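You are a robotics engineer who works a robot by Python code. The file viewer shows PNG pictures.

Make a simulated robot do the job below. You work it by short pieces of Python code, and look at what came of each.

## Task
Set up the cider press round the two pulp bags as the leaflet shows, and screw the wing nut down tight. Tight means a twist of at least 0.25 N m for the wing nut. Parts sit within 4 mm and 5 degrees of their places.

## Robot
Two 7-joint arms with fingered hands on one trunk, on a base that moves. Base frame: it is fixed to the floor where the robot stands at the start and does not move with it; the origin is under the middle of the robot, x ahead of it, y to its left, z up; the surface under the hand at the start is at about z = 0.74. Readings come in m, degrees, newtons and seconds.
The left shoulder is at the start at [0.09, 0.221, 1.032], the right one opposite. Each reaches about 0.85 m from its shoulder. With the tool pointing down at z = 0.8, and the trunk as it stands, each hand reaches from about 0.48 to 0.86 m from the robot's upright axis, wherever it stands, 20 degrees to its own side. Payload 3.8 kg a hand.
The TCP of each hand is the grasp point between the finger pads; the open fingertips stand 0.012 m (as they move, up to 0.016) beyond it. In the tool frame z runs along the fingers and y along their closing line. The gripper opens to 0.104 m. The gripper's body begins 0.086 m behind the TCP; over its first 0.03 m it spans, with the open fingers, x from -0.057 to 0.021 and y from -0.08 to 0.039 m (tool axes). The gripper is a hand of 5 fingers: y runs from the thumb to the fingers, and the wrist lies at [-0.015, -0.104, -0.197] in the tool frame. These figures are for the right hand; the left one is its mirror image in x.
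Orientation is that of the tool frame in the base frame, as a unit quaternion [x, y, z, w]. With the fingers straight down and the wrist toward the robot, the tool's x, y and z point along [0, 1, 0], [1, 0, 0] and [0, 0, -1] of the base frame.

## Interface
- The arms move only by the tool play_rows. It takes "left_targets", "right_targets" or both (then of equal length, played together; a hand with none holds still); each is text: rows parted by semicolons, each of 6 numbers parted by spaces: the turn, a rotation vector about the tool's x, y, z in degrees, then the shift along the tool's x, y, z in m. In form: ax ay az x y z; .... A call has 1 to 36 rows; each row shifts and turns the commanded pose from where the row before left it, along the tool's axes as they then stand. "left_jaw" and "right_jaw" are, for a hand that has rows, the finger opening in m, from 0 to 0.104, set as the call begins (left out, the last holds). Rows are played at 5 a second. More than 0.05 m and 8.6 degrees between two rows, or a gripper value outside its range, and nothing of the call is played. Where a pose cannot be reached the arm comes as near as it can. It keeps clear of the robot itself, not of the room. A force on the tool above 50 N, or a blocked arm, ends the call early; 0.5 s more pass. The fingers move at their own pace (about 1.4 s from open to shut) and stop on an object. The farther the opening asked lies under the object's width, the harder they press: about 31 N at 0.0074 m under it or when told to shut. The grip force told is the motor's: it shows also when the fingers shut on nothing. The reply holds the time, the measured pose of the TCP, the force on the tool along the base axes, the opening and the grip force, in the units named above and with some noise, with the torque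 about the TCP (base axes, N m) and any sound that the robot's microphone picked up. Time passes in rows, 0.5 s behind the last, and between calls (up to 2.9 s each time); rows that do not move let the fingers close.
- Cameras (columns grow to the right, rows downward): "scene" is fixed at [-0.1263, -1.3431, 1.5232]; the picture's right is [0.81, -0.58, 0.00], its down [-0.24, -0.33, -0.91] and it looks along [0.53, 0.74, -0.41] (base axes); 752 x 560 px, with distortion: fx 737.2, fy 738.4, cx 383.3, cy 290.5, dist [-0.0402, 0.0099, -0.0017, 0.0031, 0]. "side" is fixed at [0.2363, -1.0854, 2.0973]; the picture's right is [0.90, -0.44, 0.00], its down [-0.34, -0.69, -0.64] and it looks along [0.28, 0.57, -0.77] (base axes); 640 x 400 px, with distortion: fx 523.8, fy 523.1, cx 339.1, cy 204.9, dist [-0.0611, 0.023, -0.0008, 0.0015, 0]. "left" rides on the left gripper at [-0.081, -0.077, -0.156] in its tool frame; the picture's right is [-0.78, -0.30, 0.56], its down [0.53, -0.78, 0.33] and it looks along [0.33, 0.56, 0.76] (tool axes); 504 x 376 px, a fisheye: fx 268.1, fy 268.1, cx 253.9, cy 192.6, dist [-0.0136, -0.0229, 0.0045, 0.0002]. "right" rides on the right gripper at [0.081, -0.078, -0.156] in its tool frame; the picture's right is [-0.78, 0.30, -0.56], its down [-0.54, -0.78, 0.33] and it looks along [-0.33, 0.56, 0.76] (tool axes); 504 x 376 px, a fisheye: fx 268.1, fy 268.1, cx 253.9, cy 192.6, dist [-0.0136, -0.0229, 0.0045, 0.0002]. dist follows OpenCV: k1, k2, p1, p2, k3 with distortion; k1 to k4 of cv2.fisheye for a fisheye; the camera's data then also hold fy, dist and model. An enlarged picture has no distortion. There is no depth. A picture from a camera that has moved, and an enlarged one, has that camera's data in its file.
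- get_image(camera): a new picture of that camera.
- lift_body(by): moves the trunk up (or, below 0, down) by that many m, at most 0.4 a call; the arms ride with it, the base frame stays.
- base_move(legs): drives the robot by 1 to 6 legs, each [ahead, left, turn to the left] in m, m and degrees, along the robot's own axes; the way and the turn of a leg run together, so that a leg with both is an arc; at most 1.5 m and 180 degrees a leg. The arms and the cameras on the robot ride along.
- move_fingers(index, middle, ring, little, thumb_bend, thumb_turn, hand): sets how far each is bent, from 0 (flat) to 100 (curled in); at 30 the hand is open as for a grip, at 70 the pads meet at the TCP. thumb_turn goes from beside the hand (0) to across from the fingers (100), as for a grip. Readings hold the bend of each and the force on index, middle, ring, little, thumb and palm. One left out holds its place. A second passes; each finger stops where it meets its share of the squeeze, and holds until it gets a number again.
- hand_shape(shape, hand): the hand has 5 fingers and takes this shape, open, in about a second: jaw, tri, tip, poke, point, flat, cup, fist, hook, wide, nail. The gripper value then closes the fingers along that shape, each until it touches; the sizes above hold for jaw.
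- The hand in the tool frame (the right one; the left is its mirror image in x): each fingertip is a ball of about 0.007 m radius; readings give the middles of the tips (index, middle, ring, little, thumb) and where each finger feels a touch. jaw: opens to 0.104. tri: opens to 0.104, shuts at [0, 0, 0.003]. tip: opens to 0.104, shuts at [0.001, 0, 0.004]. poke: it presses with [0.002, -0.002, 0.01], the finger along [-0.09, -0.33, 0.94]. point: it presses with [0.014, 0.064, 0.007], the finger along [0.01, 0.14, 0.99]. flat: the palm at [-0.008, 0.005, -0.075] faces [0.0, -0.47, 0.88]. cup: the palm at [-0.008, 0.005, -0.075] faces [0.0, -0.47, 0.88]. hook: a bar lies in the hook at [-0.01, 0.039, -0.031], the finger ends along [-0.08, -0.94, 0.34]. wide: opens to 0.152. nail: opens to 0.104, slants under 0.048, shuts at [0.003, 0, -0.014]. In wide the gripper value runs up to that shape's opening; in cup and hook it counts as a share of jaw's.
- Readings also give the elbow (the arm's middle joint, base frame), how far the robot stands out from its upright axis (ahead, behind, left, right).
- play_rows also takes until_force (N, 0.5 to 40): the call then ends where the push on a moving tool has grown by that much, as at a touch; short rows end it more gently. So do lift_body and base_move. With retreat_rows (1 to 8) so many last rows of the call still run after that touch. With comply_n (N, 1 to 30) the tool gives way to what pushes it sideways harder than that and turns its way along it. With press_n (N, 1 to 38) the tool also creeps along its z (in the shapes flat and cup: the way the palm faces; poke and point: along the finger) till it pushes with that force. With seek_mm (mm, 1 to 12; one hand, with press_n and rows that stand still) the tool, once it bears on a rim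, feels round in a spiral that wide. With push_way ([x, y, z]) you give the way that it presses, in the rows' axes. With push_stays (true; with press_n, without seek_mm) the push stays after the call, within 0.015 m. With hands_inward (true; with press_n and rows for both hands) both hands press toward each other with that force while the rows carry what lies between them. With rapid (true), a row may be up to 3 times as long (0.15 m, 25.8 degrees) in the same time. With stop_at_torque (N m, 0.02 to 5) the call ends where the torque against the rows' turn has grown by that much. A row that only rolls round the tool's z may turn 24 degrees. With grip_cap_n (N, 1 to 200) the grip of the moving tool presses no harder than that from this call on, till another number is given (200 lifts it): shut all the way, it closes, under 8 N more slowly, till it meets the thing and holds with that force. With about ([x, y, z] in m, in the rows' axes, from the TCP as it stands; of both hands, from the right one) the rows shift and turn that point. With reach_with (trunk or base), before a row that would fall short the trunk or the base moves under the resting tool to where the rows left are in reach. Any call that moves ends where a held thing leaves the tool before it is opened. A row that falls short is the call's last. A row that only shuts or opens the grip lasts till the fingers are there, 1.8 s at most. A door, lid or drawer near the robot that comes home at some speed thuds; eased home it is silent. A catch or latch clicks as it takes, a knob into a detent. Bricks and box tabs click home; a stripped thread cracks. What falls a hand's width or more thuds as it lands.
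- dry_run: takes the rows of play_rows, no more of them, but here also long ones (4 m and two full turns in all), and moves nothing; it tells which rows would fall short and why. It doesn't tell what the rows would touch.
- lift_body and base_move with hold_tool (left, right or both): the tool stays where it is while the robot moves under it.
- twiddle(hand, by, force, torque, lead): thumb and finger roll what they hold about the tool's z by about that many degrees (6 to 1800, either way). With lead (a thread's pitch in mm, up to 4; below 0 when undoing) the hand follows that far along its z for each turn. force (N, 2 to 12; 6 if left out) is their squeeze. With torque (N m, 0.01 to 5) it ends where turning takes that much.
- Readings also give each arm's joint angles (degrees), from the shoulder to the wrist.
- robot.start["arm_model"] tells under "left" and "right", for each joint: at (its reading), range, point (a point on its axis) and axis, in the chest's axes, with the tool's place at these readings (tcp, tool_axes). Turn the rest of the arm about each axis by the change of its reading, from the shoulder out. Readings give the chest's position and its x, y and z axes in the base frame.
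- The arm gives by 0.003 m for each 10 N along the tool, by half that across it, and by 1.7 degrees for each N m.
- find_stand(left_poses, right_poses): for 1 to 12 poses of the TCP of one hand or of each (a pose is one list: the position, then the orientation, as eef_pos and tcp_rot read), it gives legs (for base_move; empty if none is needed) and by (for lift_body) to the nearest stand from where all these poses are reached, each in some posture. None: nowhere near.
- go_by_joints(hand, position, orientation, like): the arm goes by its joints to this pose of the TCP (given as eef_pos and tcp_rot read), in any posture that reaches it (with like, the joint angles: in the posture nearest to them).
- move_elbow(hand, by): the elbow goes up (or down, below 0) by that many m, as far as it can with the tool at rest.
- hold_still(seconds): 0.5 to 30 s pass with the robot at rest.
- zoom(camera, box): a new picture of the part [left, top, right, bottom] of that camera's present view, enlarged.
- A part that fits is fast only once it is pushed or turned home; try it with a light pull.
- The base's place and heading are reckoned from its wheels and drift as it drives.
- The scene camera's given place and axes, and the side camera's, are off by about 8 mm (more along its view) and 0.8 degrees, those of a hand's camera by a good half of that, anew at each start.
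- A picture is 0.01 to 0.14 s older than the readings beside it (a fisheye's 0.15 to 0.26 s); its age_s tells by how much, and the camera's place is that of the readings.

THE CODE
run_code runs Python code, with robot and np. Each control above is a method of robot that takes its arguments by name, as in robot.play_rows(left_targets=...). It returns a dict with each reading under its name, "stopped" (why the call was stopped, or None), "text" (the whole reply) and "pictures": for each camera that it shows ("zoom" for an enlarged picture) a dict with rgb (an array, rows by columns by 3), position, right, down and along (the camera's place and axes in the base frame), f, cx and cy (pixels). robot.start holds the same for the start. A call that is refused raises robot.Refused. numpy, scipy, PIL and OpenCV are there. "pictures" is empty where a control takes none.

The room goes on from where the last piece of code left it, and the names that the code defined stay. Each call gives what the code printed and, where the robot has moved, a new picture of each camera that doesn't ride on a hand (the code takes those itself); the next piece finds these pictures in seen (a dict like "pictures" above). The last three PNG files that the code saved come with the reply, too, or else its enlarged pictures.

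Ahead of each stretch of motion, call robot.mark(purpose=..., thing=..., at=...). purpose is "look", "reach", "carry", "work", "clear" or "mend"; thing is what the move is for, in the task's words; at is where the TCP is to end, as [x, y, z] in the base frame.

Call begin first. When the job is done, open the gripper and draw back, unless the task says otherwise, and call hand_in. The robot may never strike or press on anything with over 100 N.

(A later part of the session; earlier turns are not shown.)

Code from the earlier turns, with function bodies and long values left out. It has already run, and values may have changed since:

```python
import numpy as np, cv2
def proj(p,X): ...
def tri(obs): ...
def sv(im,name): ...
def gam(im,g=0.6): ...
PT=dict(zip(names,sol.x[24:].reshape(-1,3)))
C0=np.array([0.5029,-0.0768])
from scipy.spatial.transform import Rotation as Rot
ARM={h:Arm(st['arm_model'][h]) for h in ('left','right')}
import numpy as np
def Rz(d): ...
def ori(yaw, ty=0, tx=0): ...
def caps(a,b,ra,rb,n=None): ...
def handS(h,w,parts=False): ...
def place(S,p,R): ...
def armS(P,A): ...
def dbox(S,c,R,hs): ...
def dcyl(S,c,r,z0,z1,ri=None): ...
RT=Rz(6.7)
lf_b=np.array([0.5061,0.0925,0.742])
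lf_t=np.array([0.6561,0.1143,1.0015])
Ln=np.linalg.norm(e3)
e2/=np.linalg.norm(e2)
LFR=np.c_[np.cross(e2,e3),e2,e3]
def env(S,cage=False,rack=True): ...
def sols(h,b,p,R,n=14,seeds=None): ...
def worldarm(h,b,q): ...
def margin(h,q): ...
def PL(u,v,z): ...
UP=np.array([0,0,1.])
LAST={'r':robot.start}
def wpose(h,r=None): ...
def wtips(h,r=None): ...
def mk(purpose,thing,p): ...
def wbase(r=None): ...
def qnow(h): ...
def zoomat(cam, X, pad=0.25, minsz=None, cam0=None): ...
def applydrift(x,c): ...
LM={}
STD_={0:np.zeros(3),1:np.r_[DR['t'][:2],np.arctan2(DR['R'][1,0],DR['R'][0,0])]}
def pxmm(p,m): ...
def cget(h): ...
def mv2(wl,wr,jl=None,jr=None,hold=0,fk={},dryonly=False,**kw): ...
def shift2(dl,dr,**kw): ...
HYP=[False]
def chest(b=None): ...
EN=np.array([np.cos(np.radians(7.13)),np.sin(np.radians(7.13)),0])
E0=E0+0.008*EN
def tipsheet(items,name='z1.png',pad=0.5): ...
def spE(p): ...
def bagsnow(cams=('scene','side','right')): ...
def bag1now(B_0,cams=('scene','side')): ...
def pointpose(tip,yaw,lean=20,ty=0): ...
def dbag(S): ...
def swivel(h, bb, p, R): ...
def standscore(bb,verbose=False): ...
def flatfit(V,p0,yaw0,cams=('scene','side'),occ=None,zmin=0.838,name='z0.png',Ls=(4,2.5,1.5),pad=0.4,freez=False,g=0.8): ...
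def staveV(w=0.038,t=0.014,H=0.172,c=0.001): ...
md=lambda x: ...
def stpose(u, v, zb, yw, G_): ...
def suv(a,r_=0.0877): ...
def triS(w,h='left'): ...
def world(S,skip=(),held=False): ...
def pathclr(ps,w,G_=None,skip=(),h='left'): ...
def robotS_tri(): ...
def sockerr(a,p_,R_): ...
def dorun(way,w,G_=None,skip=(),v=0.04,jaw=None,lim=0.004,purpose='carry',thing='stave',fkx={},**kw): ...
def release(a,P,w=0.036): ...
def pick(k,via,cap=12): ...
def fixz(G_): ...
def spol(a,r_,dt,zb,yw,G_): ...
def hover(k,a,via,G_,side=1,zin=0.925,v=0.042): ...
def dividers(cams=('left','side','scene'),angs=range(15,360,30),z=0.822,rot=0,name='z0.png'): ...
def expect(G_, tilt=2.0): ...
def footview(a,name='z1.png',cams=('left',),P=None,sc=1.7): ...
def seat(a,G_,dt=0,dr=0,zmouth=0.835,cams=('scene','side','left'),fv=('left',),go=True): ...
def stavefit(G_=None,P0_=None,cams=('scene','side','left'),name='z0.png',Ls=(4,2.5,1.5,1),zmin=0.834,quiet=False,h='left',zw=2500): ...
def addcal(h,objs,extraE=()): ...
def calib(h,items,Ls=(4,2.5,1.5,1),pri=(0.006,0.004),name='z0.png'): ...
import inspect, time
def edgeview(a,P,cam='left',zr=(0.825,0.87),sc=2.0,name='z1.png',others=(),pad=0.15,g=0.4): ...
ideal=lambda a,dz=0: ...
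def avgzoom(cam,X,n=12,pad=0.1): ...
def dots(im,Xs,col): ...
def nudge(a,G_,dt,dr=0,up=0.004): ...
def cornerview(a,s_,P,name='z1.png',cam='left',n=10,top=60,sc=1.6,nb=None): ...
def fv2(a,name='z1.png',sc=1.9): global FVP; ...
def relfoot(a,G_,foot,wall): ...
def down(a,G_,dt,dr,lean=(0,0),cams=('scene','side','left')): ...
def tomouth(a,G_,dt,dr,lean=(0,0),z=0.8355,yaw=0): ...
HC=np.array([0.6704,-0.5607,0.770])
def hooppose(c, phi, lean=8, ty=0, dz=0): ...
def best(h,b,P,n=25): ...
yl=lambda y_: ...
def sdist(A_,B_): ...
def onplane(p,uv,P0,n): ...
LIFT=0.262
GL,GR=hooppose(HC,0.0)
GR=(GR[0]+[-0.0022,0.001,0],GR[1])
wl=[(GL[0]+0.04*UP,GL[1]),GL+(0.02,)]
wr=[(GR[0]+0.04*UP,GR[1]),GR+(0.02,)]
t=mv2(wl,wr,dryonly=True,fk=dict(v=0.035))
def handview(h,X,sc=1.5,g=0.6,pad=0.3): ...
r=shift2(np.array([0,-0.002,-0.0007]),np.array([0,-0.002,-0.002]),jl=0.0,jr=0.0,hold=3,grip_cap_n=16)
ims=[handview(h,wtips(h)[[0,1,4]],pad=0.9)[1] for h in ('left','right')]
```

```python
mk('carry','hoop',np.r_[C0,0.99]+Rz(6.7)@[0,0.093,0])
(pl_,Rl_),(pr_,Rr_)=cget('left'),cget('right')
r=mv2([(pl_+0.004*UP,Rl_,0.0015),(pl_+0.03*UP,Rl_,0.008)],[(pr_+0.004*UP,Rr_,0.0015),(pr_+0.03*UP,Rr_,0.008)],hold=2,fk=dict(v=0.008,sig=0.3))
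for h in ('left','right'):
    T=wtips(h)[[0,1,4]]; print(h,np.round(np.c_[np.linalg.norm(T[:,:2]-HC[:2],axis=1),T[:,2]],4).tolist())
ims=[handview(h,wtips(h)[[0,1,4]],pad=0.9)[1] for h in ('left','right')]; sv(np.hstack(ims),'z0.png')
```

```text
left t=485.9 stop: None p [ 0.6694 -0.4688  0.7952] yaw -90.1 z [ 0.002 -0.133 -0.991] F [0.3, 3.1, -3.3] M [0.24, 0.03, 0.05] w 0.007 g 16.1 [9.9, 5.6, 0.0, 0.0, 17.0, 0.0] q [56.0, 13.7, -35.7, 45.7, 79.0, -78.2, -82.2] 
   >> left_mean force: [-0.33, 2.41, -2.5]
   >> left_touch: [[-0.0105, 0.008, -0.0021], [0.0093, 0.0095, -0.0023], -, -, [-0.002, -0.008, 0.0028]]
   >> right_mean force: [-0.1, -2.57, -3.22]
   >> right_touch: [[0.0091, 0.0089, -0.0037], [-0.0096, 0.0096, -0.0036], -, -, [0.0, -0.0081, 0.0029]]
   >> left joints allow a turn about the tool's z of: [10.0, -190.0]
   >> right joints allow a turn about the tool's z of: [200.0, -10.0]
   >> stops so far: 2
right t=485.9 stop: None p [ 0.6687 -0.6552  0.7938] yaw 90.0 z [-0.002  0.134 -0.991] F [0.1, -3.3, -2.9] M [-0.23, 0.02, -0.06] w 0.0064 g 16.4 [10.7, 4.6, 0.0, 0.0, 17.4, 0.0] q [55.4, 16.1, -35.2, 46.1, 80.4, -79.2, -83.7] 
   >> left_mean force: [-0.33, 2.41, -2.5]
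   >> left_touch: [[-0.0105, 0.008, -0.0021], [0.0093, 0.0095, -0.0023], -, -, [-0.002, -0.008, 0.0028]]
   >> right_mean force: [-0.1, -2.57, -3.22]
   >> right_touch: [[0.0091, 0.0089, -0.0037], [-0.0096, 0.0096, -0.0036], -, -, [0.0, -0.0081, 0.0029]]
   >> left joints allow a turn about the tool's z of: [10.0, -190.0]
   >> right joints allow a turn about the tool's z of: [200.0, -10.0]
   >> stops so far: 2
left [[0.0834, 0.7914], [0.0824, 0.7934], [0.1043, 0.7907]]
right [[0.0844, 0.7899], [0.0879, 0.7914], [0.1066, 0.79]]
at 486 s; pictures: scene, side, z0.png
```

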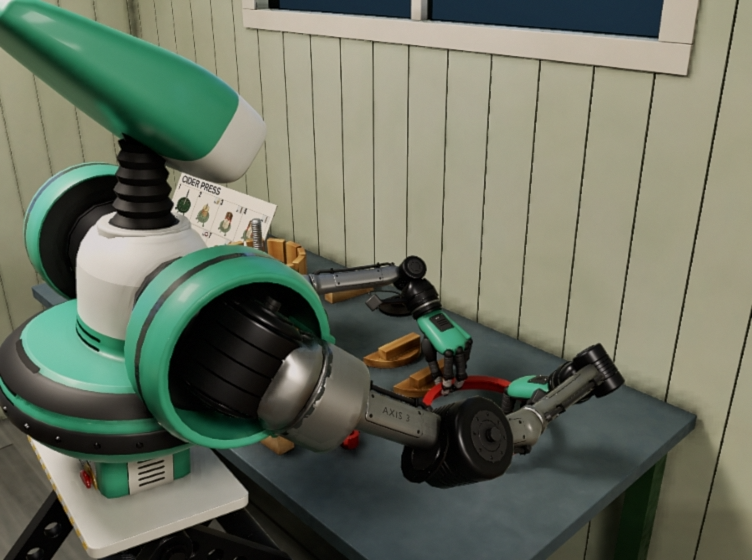

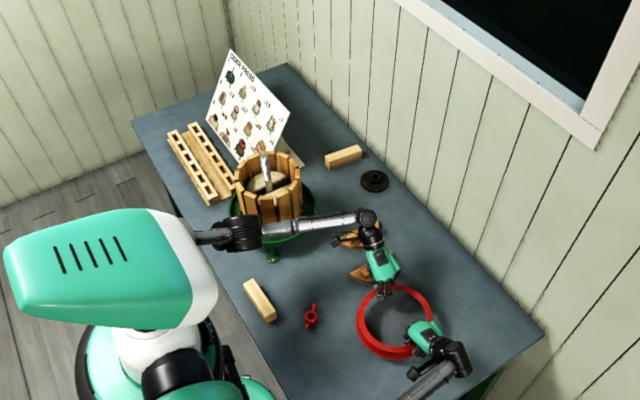

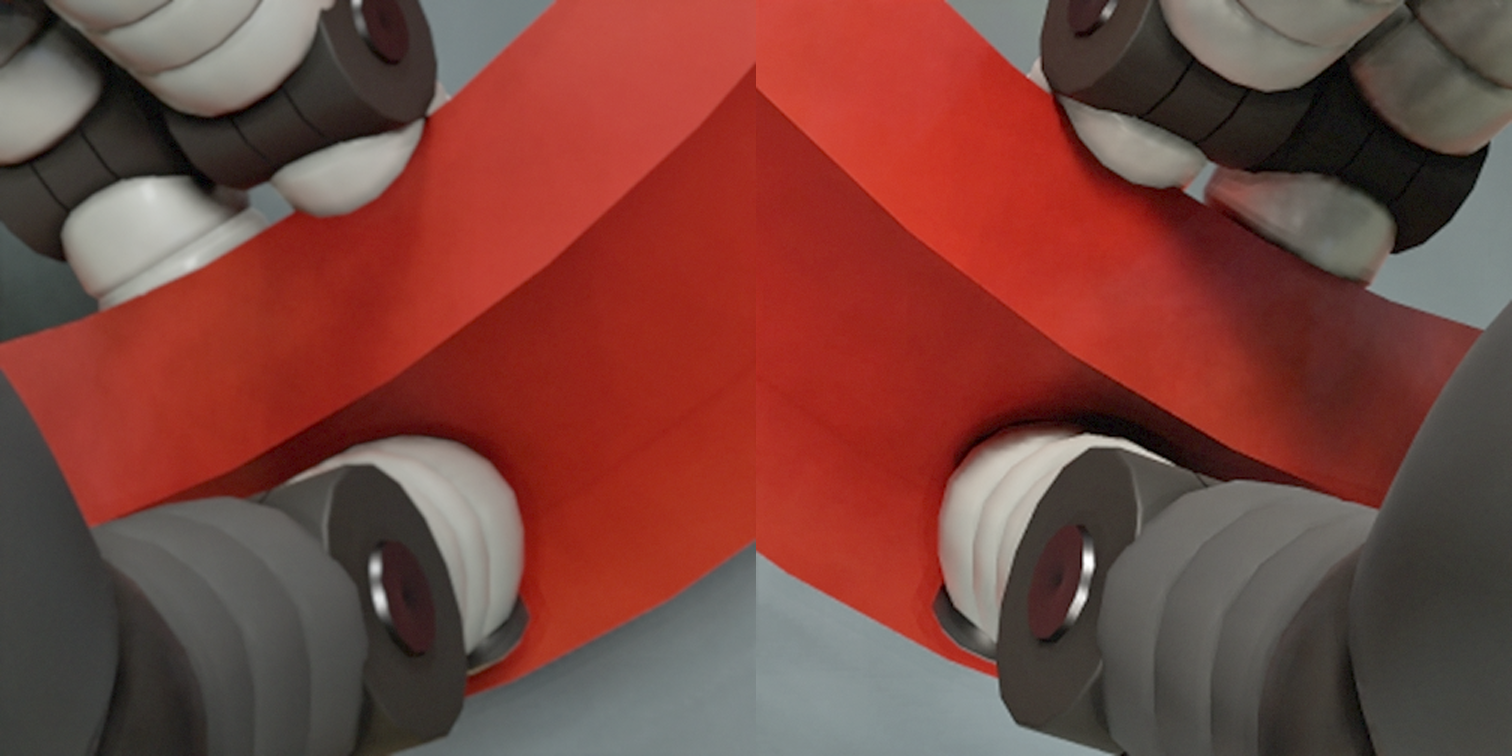

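```python
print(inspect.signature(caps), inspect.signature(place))
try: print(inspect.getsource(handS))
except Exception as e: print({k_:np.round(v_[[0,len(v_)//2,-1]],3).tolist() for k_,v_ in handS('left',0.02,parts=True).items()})
p_,R_=wpose('left'); X=np.array([p_+R_@[x_,y_,z_] for x_ in (-0.025,0.058) for y_ in (-0.07,0.045) for z_ in (-0.12,0.012)])
HP={}
for i,c in enumerate(('scene','side')):
    p=zoomat(c,X,pad=0.0); HP[c]=p; sc=1.8; im=cv2.resize(np.ascontiguousarray(gam(p['rgb'],0.55)),None,fx=sc,fy=sc,interpolation=cv2.INTER_CUBIC); sv(im,'z%d.png'%i)
print(LAST['r']['left_fingertips'],LAST['r']['left_bend'])
```

```text
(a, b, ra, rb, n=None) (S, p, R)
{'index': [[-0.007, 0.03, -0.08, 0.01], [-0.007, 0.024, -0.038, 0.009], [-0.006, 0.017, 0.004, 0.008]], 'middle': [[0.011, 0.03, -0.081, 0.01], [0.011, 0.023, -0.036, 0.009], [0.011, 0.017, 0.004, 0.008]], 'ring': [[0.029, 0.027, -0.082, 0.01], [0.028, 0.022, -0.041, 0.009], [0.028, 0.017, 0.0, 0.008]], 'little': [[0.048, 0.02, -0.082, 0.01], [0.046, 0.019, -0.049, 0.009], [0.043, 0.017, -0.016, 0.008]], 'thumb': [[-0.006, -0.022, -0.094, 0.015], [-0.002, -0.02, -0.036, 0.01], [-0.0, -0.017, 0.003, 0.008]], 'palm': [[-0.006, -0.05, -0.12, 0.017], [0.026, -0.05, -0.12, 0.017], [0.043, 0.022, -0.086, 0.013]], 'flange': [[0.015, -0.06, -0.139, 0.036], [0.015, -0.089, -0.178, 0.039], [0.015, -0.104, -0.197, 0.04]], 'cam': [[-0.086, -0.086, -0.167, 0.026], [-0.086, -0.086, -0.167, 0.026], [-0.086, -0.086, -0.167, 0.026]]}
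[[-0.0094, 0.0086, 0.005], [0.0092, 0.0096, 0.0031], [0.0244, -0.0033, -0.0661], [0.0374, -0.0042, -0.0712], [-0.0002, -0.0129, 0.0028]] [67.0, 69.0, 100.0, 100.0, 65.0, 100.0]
at 486 s; pictures: z0.png, z1.png
```

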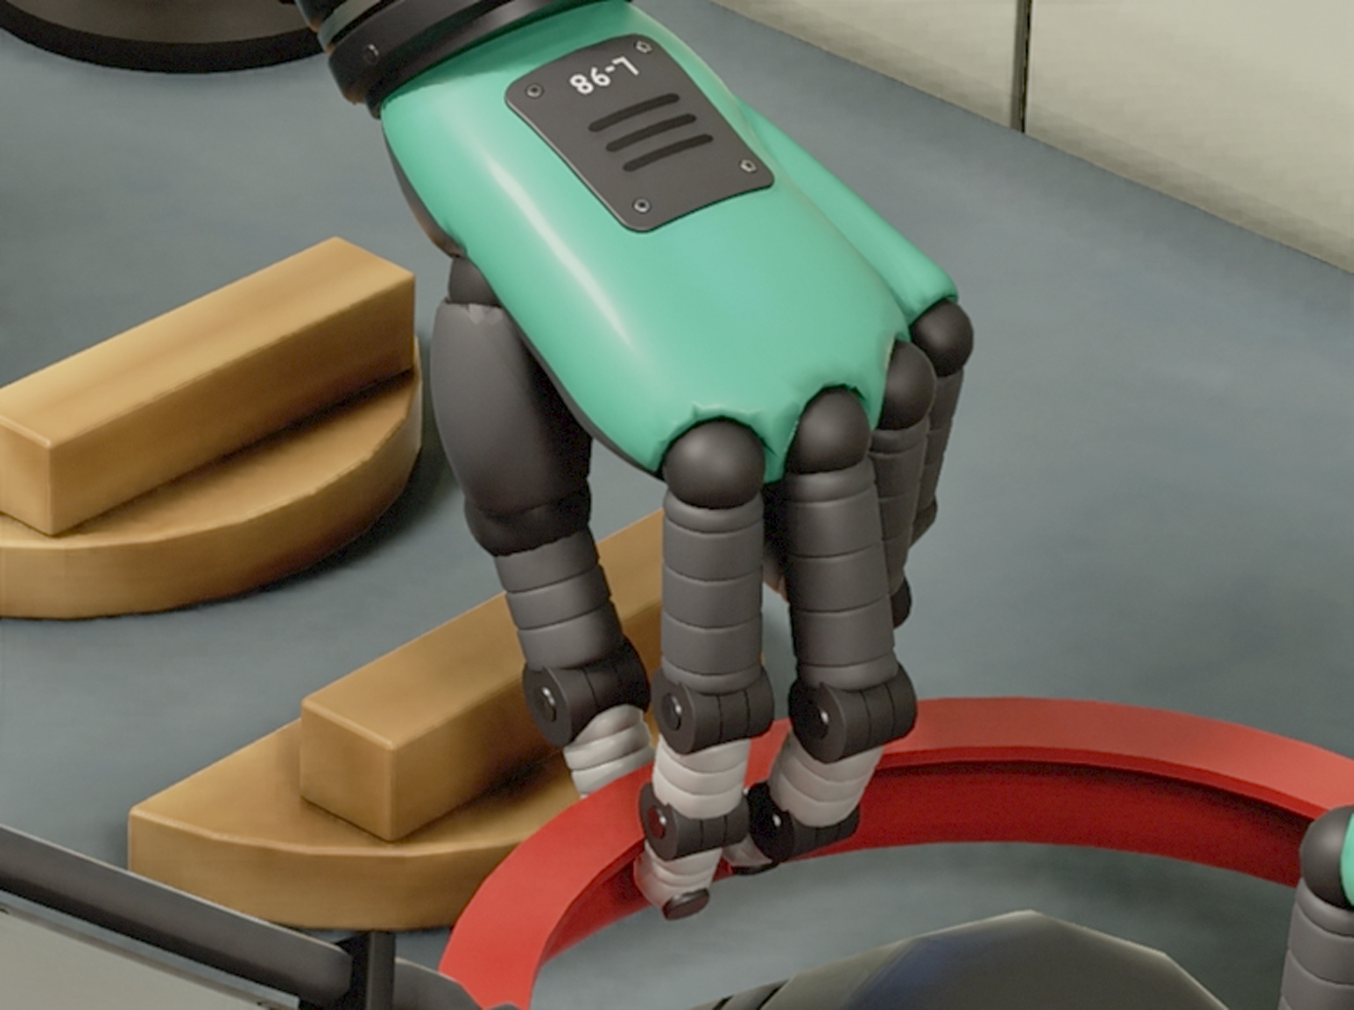

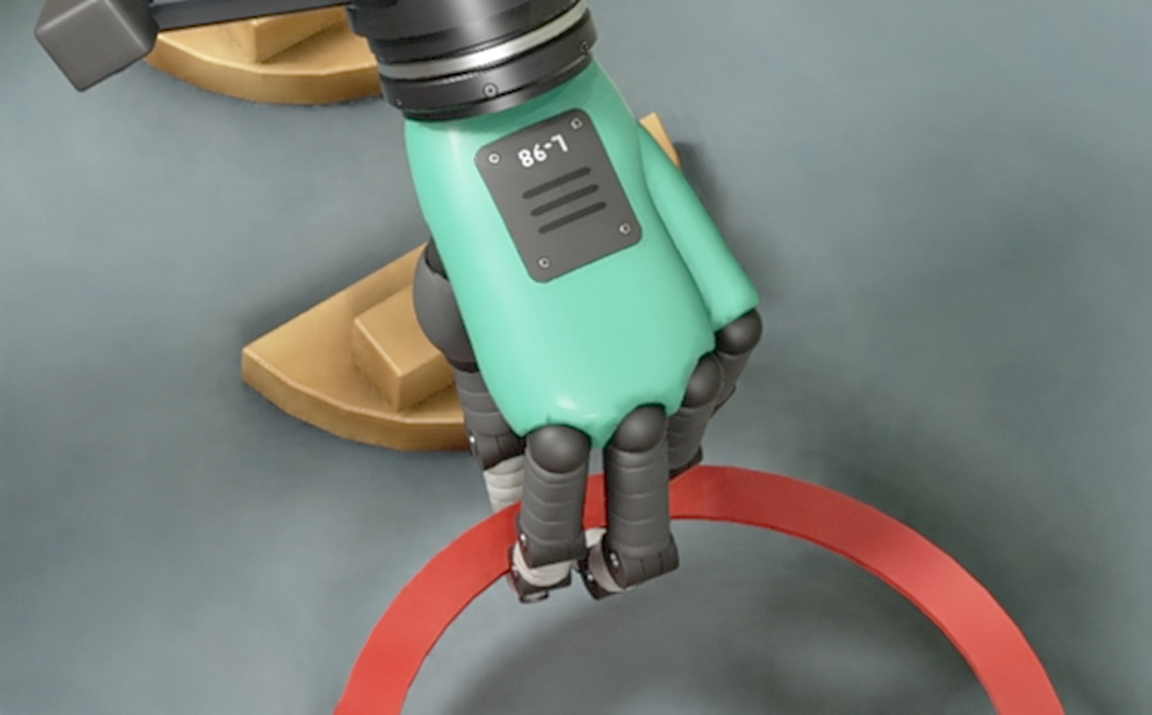

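```python
J_={'iMCP':((713,463),(556,450)),'mMCP':((828,432),(637,429)),'rMCP':((900,383),(697,380)),'lMCP':((937,338),(738,330)),'iPIP':((672,711),(524,541)),'iDIP':((657,824),(513,578)),'mPIP':((820,709),(615,558)),'mDIP':((773,821),(591,580)),'tIP':((546,704),(471,441)),'tCMC':((483,285),(448,264))}
p_,R_=wpose('left')
for k_,(u1,u2) in J_.items():
    X,e=tri([(HP['scene'],(np.array(u1)+0.5)/1.8-0.5),(HP['side'],(np.array(u2)+0.5)/1.8-0.5)]); print(k_,np.round(R_.T@(X-p_)*1e3,1),np.round(np.array(e)*1e3,1))
print('px/mm',pxmm(HP['scene'],p_)*1.8)
# thumb MCP on the plane x=-0.003
for uv in [(528,510),(512,400),(560,590)]: print(uv,np.round(R_.T@(onplane(HP['scene'],(np.array(uv)+0.5)/1.8-0.5,p_+R_@[-0.002,0,0],R_[:,0])-p_)*1e3,1))
```

```text
iMCP [-11.8  31.9 -81.2] [0.1 0.1]
mMCP [ 10.5  35.7 -80.8] [0.1 0.1]
rMCP [ 32.6  29.4 -81.1] [0.3 0.3]
lMCP [ 50.5  19.6 -81.1] [0.1 0.1]
iPIP [-16.8  22.8 -33.8] [0.1 0.1]
iDIP [-17.2  17.2 -10.6] [0.1 0.1]
mPIP [  2.7  38.5 -32.6] [0.1 0.1]
mDIP [ 2.5 25.1 -6.8] [0.3 0.3]
tIP [ -6.9 -25.3 -16.1] [0.4 0.4]
tCMC [-14.  -24.3 -98.9] [0.3 0.3]
px/mm 5.680530247491544
(528, 510) [ -2. -32. -50.]
(512, 400) [ -2.  -34.3 -70.5]
(560, 590) [ -2.  -24.5 -36.8]
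at 486 s; pictures: none, as the robot has not moved
```

```python
def tri2(yt,h='left',only=None):
    # yt: distance of the fingertip middles from the TCP
    s=1 if h=='left' else -1; d=yt-0.009; dt_=yt+0.001-0.0129; P={}
    def ch_(pts,rs): return np.vstack([caps(np.array(a_)*[s,1,1],np.array(b_)*[s,1,1],r1,r2) for a_,b_,r1,r2 in zip(pts[:-1],pts[1:],rs[:-1],rs[1:])])
    P['index']=ch_([(-0.011,0.031,-0.081),(-0.009,0.025+0.55*d,-0.034),(-0.009,0.017+0.85*d,-0.011),(-0.009,yt,0.0045)],[0.0105,0.0095,0.009,0.0075])
    P['middle']=ch_([(0.011,0.035,-0.081),(0.011,0.038+0.5*d,-0.033),(0.010,0.0245+0.85*d,-0.007),(0.009,yt,0.004)],[0.0105,0.0095,0.009,0.0075])
    P['ring']=ch_([(0.0326,0.029,-0.081),(0.029,0.012,-0.040),(0.026,-0.012,-0.046),(0.0245,-0.005,-0.062)],[0.0105,0.0095,0.009,0.0075])
    P['little']=ch_([(0.0505,0.020,-0.081),(0.044,0.006,-0.047),(0.039,-0.012,-0.053),(0.037,-0.006,-0.068)],[0.010,0.009,0.0085,0.0075])
    P['thumb']=ch_([(-0.008,-0.024,-0.099),(-0.003,-0.034-0.2*dt_,-0.07),(-0.002,-0.032-0.4*dt_,-0.05),(0.0,-0.0255-0.8*dt_,-0.016),(0,-yt-0.001,0.003)],[0.014,0.0145,0.012,0.0098,0.0075])
    P['palm']=np.vstack([ch_([(x1,y1,-0.086),(x2,-0.048,-0.125)],[0.013,0.018]) for x1,y1,x2 in ((-0.010,0.025,-0.004),(0.010,0.028,0.010),(0.030,0.022,0.022),(0.046,0.014,0.032))])
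    S=handS(h,0.02,parts=True); P['flange']=S['flange']; P['cam']=S['cam']
    return P if only=='parts' else np.vstack(list(P.values()))
def pressclr(S,parts=False):
    q=(S[:,:3]-np.r_[C0,0])@RT; rr=np.hypot(q[:,0],q[:,1]); z=q[:,2]
    def box2(dr,dz): return np.where((dr>0)&(dz>0),np.hypot(np.maximum(dr,0),np.maximum(dz,0)),np.maximum(dr,dz))-S[:,3]
    D={'spin':box2(rr-0.010,z-1.052),'stave':box2(np.maximum(0.081-rr,rr-0.097),z-0.979),'hoop':box2(np.maximum(0.0846-rr,rr-0.107),z-0.9825)}
    return D if parts else {k_:float(v_.min()) for k_,v_ in D.items()}
Rxd=lambda a_: Rot.from_euler('x',a_,degrees=True).as_matrix(); Ryd=lambda a_: Rot.from_euler('y',a_,degrees=True).as_matrix()
def platepose(x,thumb_out,drop,h='right'):
    du,ls,lf,zt=x   # plate on the -v side
    yaw=6.7+(90 if thumb_out else -90); R=ori(yaw)@Ryd(ls)@Rxd(lf)
    mid=PL(du,-0.0435,0.915+zt+drop); return mid-R@[0,0,0.004],R
from scipy.optimize import differential_evolution
Sa=tri2(0.0175/1.0,'right'); Sb=tri2(0.0225,'right')
def cost(x,to,drop,S=Sb):
    p,R=platepose(x,to,drop); c=min(pressclr(place(S,p,R)).values())
    T=np.array([[0.009,0.018,0.0045],[-0.009,0.018,0.004],[0,-0.019,0.003]])@R.T+p; zz=T[:,2]-0.915-drop
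    pen=np.maximum(0.016+0.0085-zz,0).sum()+np.maximum(zz-0.0345,0).sum()
    return -c+5*pen+0.02*abs(x[0])+0.00002*(abs(x[1])+abs(x[2]))
for to in (True,False):
    for drop in (0,0.008,0.016,0.024):
        s=differential_evolution(cost,[(-0.035,0.035),(-35,35),(-25,25),(0.024,0.035)],args=(to,drop),seed=1,maxiter=40,popsize=12,tol=1e-3)
        p,R=platepose(s.x,to,drop); print(to,drop,np.round(s.x*[1e3,1,1,1e3],1),{k_:round(v_*1e3,1) for k_,v_ in pressclr(place(Sb,p,R)).items()},{k_:round(v_*1e3,1) for k_,v_ in pressclr(place(Sa,p,R)).items()},np.round(R[:,2]@RT,2))
```

```text
True 0 [20.5  5.5 12.7 29.3] {'spin': -4.7, 'stave': -4.7, 'hoop': -1.1} {'spin': -4.5, 'stave': -0.9, 'hoop': 2.7} [-0.09 -0.22 -0.97]
True 0.008 [20.1  5.9 12.4 29.4] {'spin': -4.7, 'stave': -4.7, 'hoop': -1.1} {'spin': -4.3, 'stave': -1.0, 'hoop': 2.6} [-0.1  -0.21 -0.97]
True 0.016 [22.9  5.6 12.6 29.4] {'spin': -2.3, 'stave': -2.6, 'hoop': -0.6} {'spin': -2.0, 'stave': 0.9, 'hoop': 2.4} [-0.1  -0.22 -0.97]
True 0.024 [25.3  5.8 12.6 29.4] {'spin': 0.2, 'stave': 0.2, 'hoop': 1.9} {'spin': 0.6, 'stave': 3.2, 'hoop': 5.0} [-0.1  -0.22 -0.97]
False 0 [  5.2 -26.7 -11.8  27.2] {'spin': -7.5, 'stave': -7.5, 'hoop': -5.0} {'spin': -7.5, 'stave': -4.6, 'hoop': -2.2} [-0.44 -0.2  -0.87]
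False 0.008 [ 13.6  -1.  -10.3  31.1] {'spin': -5.9, 'stave': -5.9, 'hoop': -3.2} {'spin': -6.2, 'stave': -2.7, 'hoop': 0.3} [-0.02 -0.18 -0.98]
False 0.016 [ 13.5  -8.8 -14.5  28.7] {'spin': -3.6, 'stave': -3.6, 'hoop': -0.3} {'spin': -3.6, 'stave': 0.3, 'hoop': 3.2} [-0.15 -0.25 -0.96]
False 0.024 [ 19.2  -3.9 -14.2  29.4] {'spin': 0.9, 'stave': 0.9, 'hoop': 1.2} {'spin': 0.9, 'stave': 3.2, 'hoop': 4.3} [-0.07 -0.25 -0.97]
at 486 s; pictures: none, as the robot has not moved
```

```python
def pressclr(S,parts=False):
    q=(S[:,:3]-np.r_[C0,0])@RT; rr=np.hypot(q[:,0],q[:,1]); z=q[:,2]; an=np.arctan2(q[:,1],q[:,0]); an=(an+np.pi/12)%(np.pi/6)-np.pi/12
    def boxn(*d):
        d=np.stack(d,1); return np.where(d.max(1)>0,np.linalg.norm(np.maximum(d,0),axis=1),d.max(1))-S[:,3]
    D={'spin':boxn(rr-0.010,z-1.052),'stave':boxn(np.abs(rr*np.cos(an)-0.0877)-0.007,np.abs(rr*np.sin(an))-0.0186,z-0.979),'hoop':boxn(np.maximum(0.0846-rr,rr-0.107),z-0.9825,0.951-z)}
    return D if parts else {k_:float(v_.min()) for k_,v_ in D.items()}
# plate frame: origin middle of the flat edge's underside, x along the batten, -y toward the round side
def plategrip(x,thumb_out):
    du,ls,lf,zt=x[:4]; R=ori(90 if thumb_out else -90)@Ryd(ls)@Rxd(lf); return np.array([du,-0.032,zt])-R@[0,0,0.004],R
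def plateat(th,drop):
    ve=0.0115+0.016*np.sin(np.radians(th)); return PL(0,-ve,0.915+drop+0.004*np.sin(np.radians(th))*0),RT@Rxd(-th)
Sa=tri2(0.0175,'right'); Sb=tri2(0.021,'right')
def cost(x,to,drop,th):
    g=plategrip(x,to); P=plateat(th,drop); p,R=P[0]+P[1]@g[0],P[1]@g[1]; c=min(pressclr(place(Sb,p,R)).values())
    zz=(np.array([[0.009,0.018,0.0045],[-0.009,0.018,0.004],[0,-0.019,0.003]])@g[1].T+g[0])[:,2]
    pen=np.maximum(0.0245-zz,0).sum()+np.maximum(zz-0.0345,0).sum()
    return -c+5*pen+0.02*abs(x[0])+0.00002*(abs(x[1])+abs(x[2]))
for to in (True,False):
  for th in (0,8,14):
    for drop in (0.002,0.012,0.02):
        s=differential_evolution(cost,[(-0.04,0.04),(-35,35),(-25,25),(0.024,0.035)],args=(to,drop,th),seed=1,maxiter=40,popsize=12,tol=1e-3)
        g=plategrip(s.x,to); P=plateat(th,drop); p,R=P[0]+P[1]@g[0],P[1]@g[1]; print(to,th,drop,np.round(s.x*[1e3,1,1,1e3],1),{k_:round(v_*1e3,1) for k_,v_ in pressclr(place(Sb,p,R)).items()},np.round(R[:,2]@RT,2))
```

```text
True 0 0.002 [20.6  7.9 12.2 29.5] {'spin': -3.0, 'stave': -3.0, 'hoop': -0.5} [-0.13 -0.21 -0.97]
True 0 0.012 [21.7  7.3 12.4 29.5] {'spin': -2.3, 'stave': -2.3, 'hoop': -0.7} [-0.12 -0.21 -0.97]
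True 0 0.02 [23.4  8.7 11.7 29.7] {'spin': 0.2, 'stave': 0.2, 'hoop': 1.1} [-0.15 -0.2  -0.97]
True 8 0.002 [27.2  3.7 13.1 29.2] {'spin': 0.5, 'stave': 0.5, 'hoop': 3.9} [-0.06 -0.36 -0.93]
True 8 0.012 [28.2  5.8 12.6 29.4] {'spin': 2.4, 'stave': 2.4, 'hoop': 4.7} [-0.1  -0.35 -0.93]
True 8 0.02 [25.8 15.8  6.5 31.5] {'spin': 3.9, 'stave': 3.9, 'hoop': 5.4} [-0.27 -0.24 -0.93]
True 14 0.002 [31.2  2.8 12.6 29.3] {'spin': 4.0, 'stave': 4.0, 'hoop': 4.0} [-0.05 -0.45 -0.89]
True 14 0.012 [32.   4.5 13.  29.3] {'spin': 5.3, 'stave': 5.3, 'hoop': 8.4} [-0.08 -0.45 -0.89]
True 14 0.02 [28.1 22.4  3.5 32.5] {'spin': 6.9, 'stave': 6.9, 'hoop': 8.7} [-0.38 -0.28 -0.88]
False 0 0.002 [ 13.8 -23.5 -12.3  27.4] {'spin': -5.6, 'stave': -5.6, 'hoop': -4.3} [-0.39 -0.21 -0.9 ]
False 0 0.012 [ 15.2 -18.8 -13.1  27.7] {'spin': -3.5, 'stave': -3.5, 'hoop': -1.2} [-0.31 -0.23 -0.92]
False 0 0.02 [ 17.   -7.8 -15.2  28.6] {'spin': -0.4, 'stave': -0.4, 'hoop': 1.1} [-0.13 -0.26 -0.96]
False 8 0.002 [  9.8 -25.7  -3.9  29.4] {'spin': -2.2, 'stave': -2.2, 'hoop': 0.1} [-0.43 -0.19 -0.88]
False 8 0.012 [18.8 -2.2 -4.3 32.8] {'spin': 0.0, 'stave': 0.0, 'hoop': 2.6} [-0.04 -0.21 -0.98]
False 8 0.02 [20.7 -3.9  0.2 33.4] {'spin': 2.9, 'stave': 3.0, 'hoop': 2.9} [-0.07 -0.14 -0.99]
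False 14 0.002 [-18.5   8.6 -15.9  28.7] {'spin': 0.2, 'stave': 0.2, 'hoop': 3.9} [ 0.14 -0.5  -0.86]
False 14 0.012 [20.6 -0.3  5.  31.6] {'spin': 0.8, 'stave': 0.8, 'hoop': 3.3} [-0.   -0.16 -0.99]
False 14 0.02 [-23.7   6.8 -15.2  29.2] {'spin': 5.2, 'stave': 5.2, 'hoop': 7.0} [ 0.12 -0.49 -0.87]
at 486 s; pictures: none, as the robot has not moved
```

```python
def plate0(n):
    c0,c1=PT[n+'_c0'],PT[n+'_c1']; yw=np.degrees(np.arctan2(*(c1-c0)[1::-1])); return np.r_[((c0+c1)/2)[:2],0.739],Rz(yw)
GP=plategrip([0.030,3,12,0.0295],True)
comp=lambda P,g: (P[0]+P[1]@g[0],P[1]@g[1])
def turn180(P): return np.r_[C0,0]+Rz(180)@(P[0]-np.r_[C0,0]),Rz(180)@P[1]
up=lambda P,d: (P[0]+d*UP,P[1])
POS={'P1':comp(plate0('P1'),GP),'P2':comp(plate0('P2'),GP),'p-':comp(plateat(12,0.002),GP),'p+':comp(turn180(plateat(12,0.002)),GP)}
POS['p-hi']=up(POS['p-'],0.09); POS['p+hi']=up(POS['p+'],0.09)
def basemargin(b):
    fx=np.interp(b[3],[0.0,0.125,0.3,0.45],[0.19,0.175,0.15,0.15]); return min((E0-(np.r_[b[:2],0]+Rz(b[2])@[fx,s_*0.14,0]))@EN for s_ in (1,-1))
def armclr(h,b,q):
    S=armS(*worldarm(h,b,q)); D=env(S,rack=False); D['cage']=dcyl(S,C0,0.108,0.8,0.985).min(); k_=min(D,key=D.get); return k_,D[k_]
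def bestc(h,b,P,n=10,need=0.03):
    S=sols(h,b,*P,n=n); o=(-1,None,None)
    for q in S:
        k_,c=armclr(h,b,q); m=min(margin(h,q),(c-need)*1000+20)
        if m>o[0]: o=(m,q,(k_,round(c,3)))
    return o
HYP[0]=True; t0=time.time()
for y in (-0.15,-0.22,-0.3):
  for hd in (7,17,27):
    for L in (0.125,0.19,0.262):
        b=np.array([0.1,y,hd,L]); b[0]+=(basemargin(b)-0.03)/EN[0]
        o={k_:round(bestc('right',b,P_,n=8)[0]) for k_,P_ in POS.items()}
        if min(o['P1'],o['P2'])>5:
            for z in (0.99,1.11):
                P=hooppose(np.r_[C0,z],hd); o['hoop%.1f'%z]=[round(bestc(h,b,P_,n=8)[0]) for h,P_ in zip(('left','right'),P)]
            print(np.round(b,3),o)
HYP[0]=False; print(time.time()-t0)
```

```text
[ 0.061 -0.15   7.     0.125] {'P1': 21, 'P2': 29, 'p-': 22, 'p+': 2, 'p-hi': 13, 'p+hi': 8, 'hoop1.0': [21, 18], 'hoop1.1': [5, 30]}
[ 0.04  -0.15  17.     0.125] {'P1': 35, 'P2': 6, 'p-': 7, 'p+': 8, 'p-hi': 2, 'p+hi': 9, 'hoop1.0': [4, 27], 'hoop1.1': [33, 24]}
[ 0.024 -0.15  27.     0.125] {'P1': 34, 'P2': 17, 'p-': 13, 'p+': 2, 'p-hi': 6, 'p+hi': -1, 'hoop1.0': [39, 35], 'hoop1.1': [17, 25]}
[ 0.033 -0.15  27.     0.19 ] {'P1': 31, 'P2': 20, 'p-': 15, 'p+': 2, 'p-hi': 7, 'p+hi': 2, 'hoop1.0': [40, 38], 'hoop1.1': [14, 21]}
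[ 0.07  -0.22   7.     0.125] {'P1': 19, 'P2': 19, 'p-': 13, 'p+': 17, 'p-hi': 11, 'p+hi': 2, 'hoop1.0': [21, 34], 'hoop1.1': [21, 29]}
[ 0.049 -0.22  17.     0.125] {'P1': 10, 'P2': 13, 'p-': -1, 'p+': 15, 'p-hi': 7, 'p+hi': 8, 'hoop1.0': [29, 21], 'hoop1.1': [12, 23]}
[ 0.033 -0.22  27.     0.125] {'P1': 29, 'P2': 30, 'p-': 11, 'p+': 2, 'p-hi': 6, 'p+hi': 3, 'hoop1.0': [29, 33], 'hoop1.1': [2, 2]}
[ 0.042 -0.22  27.     0.19 ] {'P1': 34, 'P2': 35, 'p-': 26, 'p+': 2, 'p-hi': 16, 'p+hi': 4, 'hoop1.0': [31, 42], 'hoop1.1': [24, 12]}
[ 0.059 -0.3   17.     0.125] {'P1': 30, 'P2': 8, 'p-': 10, 'p+': 2, 'p-hi': 17, 'p+hi': 2, 'hoop1.0': [29, 15], 'hoop1.1': [10, 18]}
[ 0.043 -0.3   27.     0.125] {'P1': 29, 'P2': 25, 'p-': 15, 'p+': 3, 'p-hi': 25, 'p+hi': 3, 'hoop1.0': [39, 35], 'hoop1.1': [22, 25]}
[ 0.052 -0.3   27.     0.19 ] {'P1': 29, 'P2': 16, 'p-': -1, 'p+': 2, 'p-hi': 35, 'p+hi': 10, 'hoop1.0': [18, 15], 'hoop1.1': [4, 34]}
53.11933255195618
at 486 s; pictures: none, as the robot has not moved
```

```python
print(list(vars(ARM['right']).keys()))
import warnings; warnings.filterwarnings('ignore')
def meet(P,A_):
    M=sum(np.eye(3)-np.outer(a_,a_) for a_ in A_); return np.linalg.solve(M,sum((np.eye(3)-np.outer(a_,a_))@p_ for p_,a_ in zip(P,A_)))
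SW={}
for h in ('left','right'):
    q0=np.radians([0,90,0,90,0,90,0.]); p0,R0,P0,A0=ARM[h].fk(q0); S_=meet(P0[:3],A0[:3]); W_=meet(P0[4:],A0[4:])
    th=np.radians(np.linspace(-88,54,285)); Wr=Rot.from_rotvec(np.outer(th,A0[3])).apply(W_-P0[3])+P0[3]
    SW[h]=dict(q0=q0,R0=R0,P0=P0,A0=A0,S=S_,W=W_,wt=R0.T@(W_-p0),th=th,d=np.linalg.norm(Wr-S_,axis=1))
    print(h,np.round(SW[h]['wt'],4),np.round([np.linalg.norm(np.cross(P0[i]-S_,A0[i])) for i in range(3)]+[np.linalg.norm(np.cross(P0[i]-W_,A0[i])) for i in range(4,7)],4),np.round([A0[i]@A0[i+1] for i in range(6)],3),SW[h]['d'][[0,20,40,-1]])
def dav(Rm,A_):
    # R = R1(a) R2(b) R3(c) about mutually square axes A_; both branches
    e1=A_[0]/np.linalg.norm(A_[0]); e2=A_[1]-e1*(A_[1]@e1); e2/=np.linalg.norm(e2); e3=np.cross(e1,e2); sg=np.sign(A_[2]@e3); B=np.c_[e1,e2,e3]
    e=Rot.from_matrix(B.T@Rm@B).as_euler('XYZ'); e2_=np.c_[e[:,0]+np.pi,np.pi-e[:,1],e[:,2]+np.pi]; return [e*[1,1,sg],e2_*[1,1,sg]]
def sweep(h,b,p,R,n=72):
    c,Rc=chest(b); s=SW[h]; Rl=Rc.T@R; W=Rc.T@(p-c)+Rl@s['wt']; d=np.linalg.norm(W-s['S']); i0=int(np.argmax(s['d']))
    if d>s['d'][i0] or d<s['d'][-1]: return np.zeros((0,7)),np.zeros(0),np.zeros((0,3))
    t4=np.interp(-d,-s['d'][i0:],s['th'][i0:]); R4=Rot.from_rotvec(t4*s['A0'][3]); w0=R4.apply(s['W']-s['P0'][3])+s['P0'][3]-s['S']; u=(W-s['S'])/d
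    Ru=(Rot.from_rotvec(np.outer(np.linspace(0,2*np.pi,n,endpoint=False),u))*Rot.align_vectors([u],[w0/np.linalg.norm(w0)])[0]).as_matrix()
    Rw=np.transpose(Ru@R4.as_matrix(),(0,2,1))@Rl@s['R0'].T; rg=ARM[h].rng; mid=rg.mean(1); El=(s['S']+Ru@(s['P0'][3]-s['S']))@Rc.T+c
    Q=np.vstack([np.c_[a_,np.full(n,t4),w_] for a_ in dav(Ru,s['A0'][:3]) for w_ in dav(Rw,s['A0'][4:])])+s['q0']; Q=(Q-mid+np.pi)%(2*np.pi)-np.pi+mid
    m=np.degrees(np.minimum(Q-rg[:,0],rg[:,1]-Q)).min(1); k=m>0; return Q[k],m[k],np.tile(El,(4,1))[k]
bb=np.r_[wbase(),LIFT]; Q,m,El=sweep('right',bb,*wpose('right')); i=np.argmin(np.abs(Q-qnow('right')).max(1)); print(len(Q),np.round(np.degrees(Q[i]),1),np.round(np.degrees(qnow('right')),1),El[i],LAST['r']['right_elbow'])
```

```text
['at', 'rng', 'pt', 'ax', 'tcp', 'R0']
left [ 0.015  -0.1044 -0.1972] [0.     0.     0.     0.     0.0001 0.0001] [ 0. -0.  0. -0.  0.  0.] [0.6209 0.6228 0.62   0.2503]
right [-0.0151 -0.1045 -0.1972] [0. 0. 0. 0. 0. 0.] [ 0. -0. -0.  0.  0.  0.] [0.621  0.6228 0.62   0.2501]
118 [ 58.2   1.2   6.9  45.4  45.4 -91.3 -90. ] [ 55.4  16.1 -35.2  46.1  80.4 -79.2 -83.7] [ 0.3558 -0.7798  1.    ] [0.3734, -0.8362, 1.019]
at 486 s; pictures: none, as the robot has not moved
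```

```python
for h in ('left','right'):
    q0=np.radians([0,0,0,90,0,90,0.]); p0,R0,P0,A0=ARM[h].fk(q0); print(np.round([A0[0]@A0[2],A0[4]@A0[6]],3))
    an=np.degrees(np.arcsin(A0[0]@A0[2]))
    for cand in (an,-an):
        qq=q0.copy(); qq[1]=np.radians(cand); A_=ARM[h].fk(qq)[3]
        if abs(A_[0]@A_[2])<0.005: q0=qq
    p0,R0,P0,A0=ARM[h].fk(q0); print(np.degrees(q0),np.round([A0[0]@A0[2],A0[4]@A0[6]],3)); S_=meet(P0[:3],A0[:3]); W_=meet(P0[4:],A0[4:])
    th=np.radians(np.linspace(-88,54,285)); Wr=Rot.from_rotvec(np.outer(th,A0[3])).apply(W_-P0[3])+P0[3]
    SW[h]=dict(q0=q0,R0=R0,P0=P0,A0=A0,S=S_,W=W_,wt=R0.T@(W_-p0),th=th,d=np.linalg.norm(Wr-S_,axis=1))
for h in ('left','right'):
    Q,m,El=sweep(h,bb,*wpose(h)); i=np.argmin(np.abs(Q-qnow(h)).max(1)); print(len(Q),np.round(np.degrees(Q[i]),1),np.round(np.degrees(qnow(h)),1),El[i],LAST['r'][h+'_elbow'])
```

```text
[-0.  0.]
[ 0.      0.0016  0.     90.      0.     90.      0.    ] [-0.  0.]
[-0. -0.]
[ 0.      0.0018  0.     90.      0.     90.      0.    ] [-0. -0.]
86 [ 56.6  14.4 -37.4  45.4  80.8 -77.6 -82.5] [ 56.   13.7 -35.7  45.7  79.  -78.2 -82.2] [ 0.3639 -0.2765  1.0203] [0.3627, -0.2755, 1.0214]
105 [ 56.5  16.4 -37.6  45.4  82.5 -78.4 -83.6] [ 55.4  16.1 -35.2  46.1  80.4 -79.2 -83.7] [ 0.3625 -0.839   1.0211] [0.3734, -0.8362, 1.019]
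at 486 s; pictures: none, as the robot has not moved
```

```python
def envall(S):
    lf=dbox(S,(lf_b+lf_t)/2+0.2*e2,LFR,np.array([0.004,0.2,Ln/2]))
    return np.minimum.reduce([dcyl(S,C0,0.01,0.8,1.052),dcyl(S,C0,0.138,0.74,0.832),dcyl(S,C0,0.108,0.8,0.995),lf,((np.array([0.9379,0.1213,0])-S[:,:3])@RT[:,0])-S[:,3],dbox(S,np.array([0.5925,-0.02,0.74]),RT,np.array([0.35,0.8,0.03]))])
TT=np.r_[np.linspace(0.3,1,6),np.linspace(1.12,2,9)]; RR=np.r_[0.055,0.05,0.04,0.04,0.05,0.065,0.05,np.full(7,0.036),0.042]
def rate(h,b,P,need=0.03,full=False):
    Q,m,El=sweep(h,b,*P,n=48)
    if not len(Q): return (-9,None,None) if full else -9
    c,Rc=chest(b); S_=c+Rc@SW[h]['S']; W=P[0]+P[1]@SW[h]['wt']
    X=np.where(TT[None,:,None]<=1,S_+(El[:,None]-S_)*TT[None,:,None],El[:,None]+(W-El[:,None])*(TT[None,:,None]-1))
    cl=envall(np.c_[X.reshape(-1,3),np.tile(RR,len(Q))]).reshape(len(Q),-1).min(1); sc=np.minimum(m,(cl-need)*1000+25); i=int(np.argmax(sc))
    return (sc[i],Q[i],(round(cl[i],3),np.round(El[i],2))) if full else sc[i]
HYP[0]=True; t0=time.time(); RES=[]
for y in (-0.08,-0.15,-0.22,-0.3,-0.38):
  for hd in (-3,7,17,27,37):
    for L in (0.125,0.19,0.262,0.33):
        b=np.array([0.1,y,hd,L]); b[0]+=(basemargin(b)-0.03)/EN[0]
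        o={k_:round(rate('right',b,P_)) for k_,P_ in POS.items()}
        if min(o['P1'],o['P2'])>5:
            for z in (0.99,1.11):
                P=hooppose(np.r_[C0,z],hd); o['hoop%.1f'%z]=min([round(rate(h,b,P_)) for h,P_ in zip(('left','right'),P)])
            RES.append((min(o.values()),b,o))
for s_,b,o in sorted(RES,key=lambda x:-x[0])[:22]: print(s_,np.round(b,3),o)
HYP[0]=False; print(time.time()-t0)
```

```text
22 [ 0.052 -0.3   27.     0.19 ] {'P1': 28, 'P2': 45, 'p-': 39, 'p+': 27, 'p-hi': 34, 'p+hi': 22, 'hoop1.0': 44, 'hoop1.1': 38}
21 [ 0.042 -0.3   37.     0.19 ] {'P1': 46, 'P2': 47, 'p-': 39, 'p+': 28, 'p-hi': 31, 'p+hi': 21, 'hoop1.0': 42, 'hoop1.1': 33}
20 [ 0.042 -0.22  27.     0.19 ] {'P1': 34, 'P2': 41, 'p-': 38, 'p+': 29, 'p-hi': 32, 'p+hi': 20, 'hoop1.0': 41, 'hoop1.1': 34}
20 [ 0.052 -0.38  37.     0.19 ] {'P1': 37, 'P2': 48, 'p-': 40, 'p+': 25, 'p-hi': 34, 'p+hi': 20, 'hoop1.0': 46, 'hoop1.1': 38}
19 [ 0.033 -0.15  27.     0.19 ] {'P1': 31, 'P2': 36, 'p-': 35, 'p+': 27, 'p-hi': 28, 'p+hi': 19, 'hoop1.0': 40, 'hoop1.1': 33}
19 [ 0.032 -0.22  37.     0.19 ] {'P1': 45, 'P2': 42, 'p-': 37, 'p+': 24, 'p-hi': 28, 'p+hi': 19, 'hoop1.0': 38, 'hoop1.1': 30}
15 [ 0.041 -0.22  37.     0.262] {'P1': 15, 'P2': 36, 'p-': 41, 'p+': 30, 'p-hi': 35, 'p+hi': 25, 'hoop1.0': 43, 'hoop1.1': 34}
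13 [ 0.023 -0.15  37.     0.19 ] {'P1': 42, 'P2': 38, 'p-': 32, 'p+': 21, 'p-hi': 28, 'p+hi': 13, 'hoop1.0': 37, 'hoop1.1': 27}
13 [ 0.07  -0.22   7.     0.125] {'P1': 18, 'P2': 36, 'p-': 35, 'p+': 19, 'p-hi': 26, 'p+hi': 13, 'hoop1.0': 34, 'hoop1.1': 29}
13 [ 0.049 -0.22  17.     0.125] {'P1': 37, 'P2': 37, 'p-': 33, 'p+': 21, 'p-hi': 25, 'p+hi': 13, 'hoop1.0': 38, 'hoop1.1': 30}
13 [ 0.043 -0.3   27.     0.125] {'P1': 43, 'P2': 41, 'p-': 33, 'p+': 22, 'p-hi': 26, 'p+hi': 13, 'hoop1.0': 38, 'hoop1.1': 31}
13 [ 0.043 -0.38  37.     0.125] {'P1': 44, 'P2': 43, 'p-': 33, 'p+': 21, 'p-hi': 26, 'p+hi': 13, 'hoop1.0': 41, 'hoop1.1': 29}
12 [ 0.006 -0.08  37.     0.125] {'P1': 32, 'P2': 24, 'p-': 31, 'p+': 15, 'p-hi': 24, 'p+hi': 12, 'hoop1.0': 26, 'hoop1.1': 12}
12 [ 0.061 -0.15   7.     0.125] {'P1': 20, 'P2': 33, 'p-': 34, 'p+': 22, 'p-hi': 24, 'p+hi': 12, 'hoop1.0': 32, 'hoop1.1': 30}
12 [ 0.04  -0.15  17.     0.125] {'P1': 36, 'P2': 33, 'p-': 30, 'p+': 20, 'p-hi': 24, 'p+hi': 12, 'hoop1.0': 37, 'hoop1.1': 29}
12 [ 0.059 -0.3   17.     0.125] {'P1': 30, 'P2': 40, 'p-': 35, 'p+': 16, 'p-hi': 26, 'p+hi': 12, 'hoop1.0': 38, 'hoop1.1': 28}
12 [ 0.033 -0.3   37.     0.125] {'P1': 42, 'P2': 39, 'p-': 33, 'p+': 20, 'p-hi': 23, 'p+hi': 12, 'hoop1.0': 36, 'hoop1.1': 25}
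11 [ 0.033 -0.22  27.     0.125] {'P1': 40, 'P2': 37, 'p-': 31, 'p+': 21, 'p-hi': 22, 'p+hi': 11, 'hoop1.0': 38, 'hoop1.1': 27}
9 [ 0.031 -0.08  17.     0.125] {'P1': 28, 'P2': 21, 'p-': 27, 'p+': 17, 'p-hi': 20, 'p+hi': 9, 'hoop1.0': 38, 'hoop1.1': 28}
9 [ 0.015 -0.08  27.     0.125] {'P1': 33, 'P2': 25, 'p-': 29, 'p+': 15, 'p-hi': 21, 'p+hi': 9, 'hoop1.0': 32, 'hoop1.1': 21}
9 [ 0.024 -0.15  27.     0.125] {'P1': 37, 'P2': 31, 'p-': 28, 'p+': 16, 'p-hi': 19, 'p+hi': 9, 'hoop1.0': 37, 'hoop1.1': 26}
8 [ 0.015 -0.15  37.     0.125] {'P1': 37, 'P2': 35, 'p-': 31, 'p+': 16, 'p-hi': 23, 'p+hi': 8, 'hoop1.0': 30, 'hoop1.1': 19}
2.226407289505005
at 486 s; pictures: none, as the robot has not moved
```

```python
def blockgrip(h,flip,dv,ls,lf,zt=0.030):
    # block frame: origin middle of the underside, y along it; flip turns the hand by 180 degrees
    s=1 if h=='right' else -1; R=Rz(180*flip)@ori(0)@Ryd(s*ls)@Rxd(lf); return Rz(180*flip)@np.array([0,-s*dv,zt])-R@[0,0,0.004],R
print(np.round(blockgrip('right',0,0.03,20,0)[1][:,2],2),np.round(blockgrip('left',0,0.03,20,0)[1][:,2],2),np.round(blockgrip('right',0,0.03,0,10)[1][:,2],2))
BA=(np.r_[0.8276,0.0788,0.739],Rz(1.0-90)); BB=(np.r_[0.3587,-0.332,0.739],Rz(9.6)); WA=np.array([0.8816,-0.0556,0.757]); NU=np.array([0.4708,-0.440,0.752])
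HYP[0]=True; RES=[]
for y in (0.0,-0.08,-0.15,-0.22,-0.3,-0.38):
  for hd in (-3,7,17,27,37,47,57):
    for L in (0.06,0.125,0.19,0.262):
        b=np.array([0.1,y,hd,L]); b[0]+=(basemargin(b)-0.03)/EN[0]; o={}
        for h in ('right','left'):
            for flip in (0,1):
                o[h[0]+'A%d'%flip]=max((round(rate(h,b,comp(BA,blockgrip(h,flip,0.025,ls,lf)))),ls,lf) for ls in (0,25) for lf in (-15,0,15))
            o[h[0]+'W']=max((round(rate(h,b,(WA,ori(yw)@Ryd(ls)@Rxd(lf)))),yw,ls,lf) for yw in (-30,0,30,60) for ls in (-15,0,15) for lf in (-15,))
        RES.append((b,o))
HYP[0]=False
for key in ('rA0','rA1','lA0','lA1','rW','lW'):
    print(key)
    for b,o in sorted(RES,key=lambda x:-x[1][key][0])[:6]:
        if o[key][0]>0: print('  ',np.round(b,3),o[key],o['rW'])
```

```text
[ 0.    0.34 -0.94] [ 0.   -0.34 -0.94] [-0.17  0.   -0.98]
rA0
   [-0.002  0.    57.     0.125] (12, 0, 15) (20, -30, 0, -15)
   [-0.007  0.    57.     0.06 ] (4, 0, 15) (20, -30, 0, -15)
   [ 0.004  0.    57.     0.19 ] (2, 0, 15) (16, -30, 0, -15)
rA1
lA0
lA1
   [ 0.049 -0.15  -3.     0.19 ] (20, 25, 15) (-9, 60, 15, -15)
   [ 0.048 -0.22  -3.     0.125] (19, 25, 15) (-9, 60, 15, -15)
   [ 0.04 -0.08 -3.    0.19] (17, 25, 15) (-9, 60, 15, -15)
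   [ 0.061 -0.15   7.     0.125] (17, 25, 15) (3, 0, 15, -15)
   [ 0.07  -0.22   7.     0.125] (17, 25, 15) (-9, 60, 15, -15)
   [ 0.062 -0.22   7.     0.06 ] (16, 25, 15) (19, 30, 15, -15)
rW
   [ 0.04 -0.38 57.    0.06] (71, 30, 15, -15) (71, 30, 15, -15)
   [ 0.015 -0.22  47.     0.06 ] (70, 30, 15, -15) (70, 30, 15, -15)
   [ 0.025 -0.22  57.     0.125] (69, 30, 15, -15) (69, 30, 15, -15)
   [ 0.035 -0.3   57.     0.125] (69, 30, 0, -15) (69, 30, 0, -15)
   [ 0.016 -0.15  57.     0.125] (68, 30, 15, -15) (68, 30, 15, -15)
   [ 0.017 -0.22  37.     0.06 ] (68, 30, 0, -15) (68, 30, 0, -15)
lW
   [ 0.032 -0.15  -3.     0.06 ] (15, -30, 15, -15) (-9, 60, 15, -15)
   [ 0.023 -0.08  -3.     0.06 ] (13, -30, 15, -15) (-9, 60, 15, -15)
   [ 0.053 -0.15   7.     0.06 ] (12, -30, 15, -15) (34, 30, 15, -15)
   [ 0.045 -0.08   7.     0.06 ] (11, 0, -15, -15) (44, 30, 0, -15)
   [ 0.041 -0.22  -3.     0.06 ] (11, 0, -15, -15) (-9, 60, 15, -15)
   [ 0.062 -0.22   7.     0.06 ] (10, 0, -15, -15) (19, 30, 15, -15)
at 486 s; pictures: none, as the robot has not moved
```

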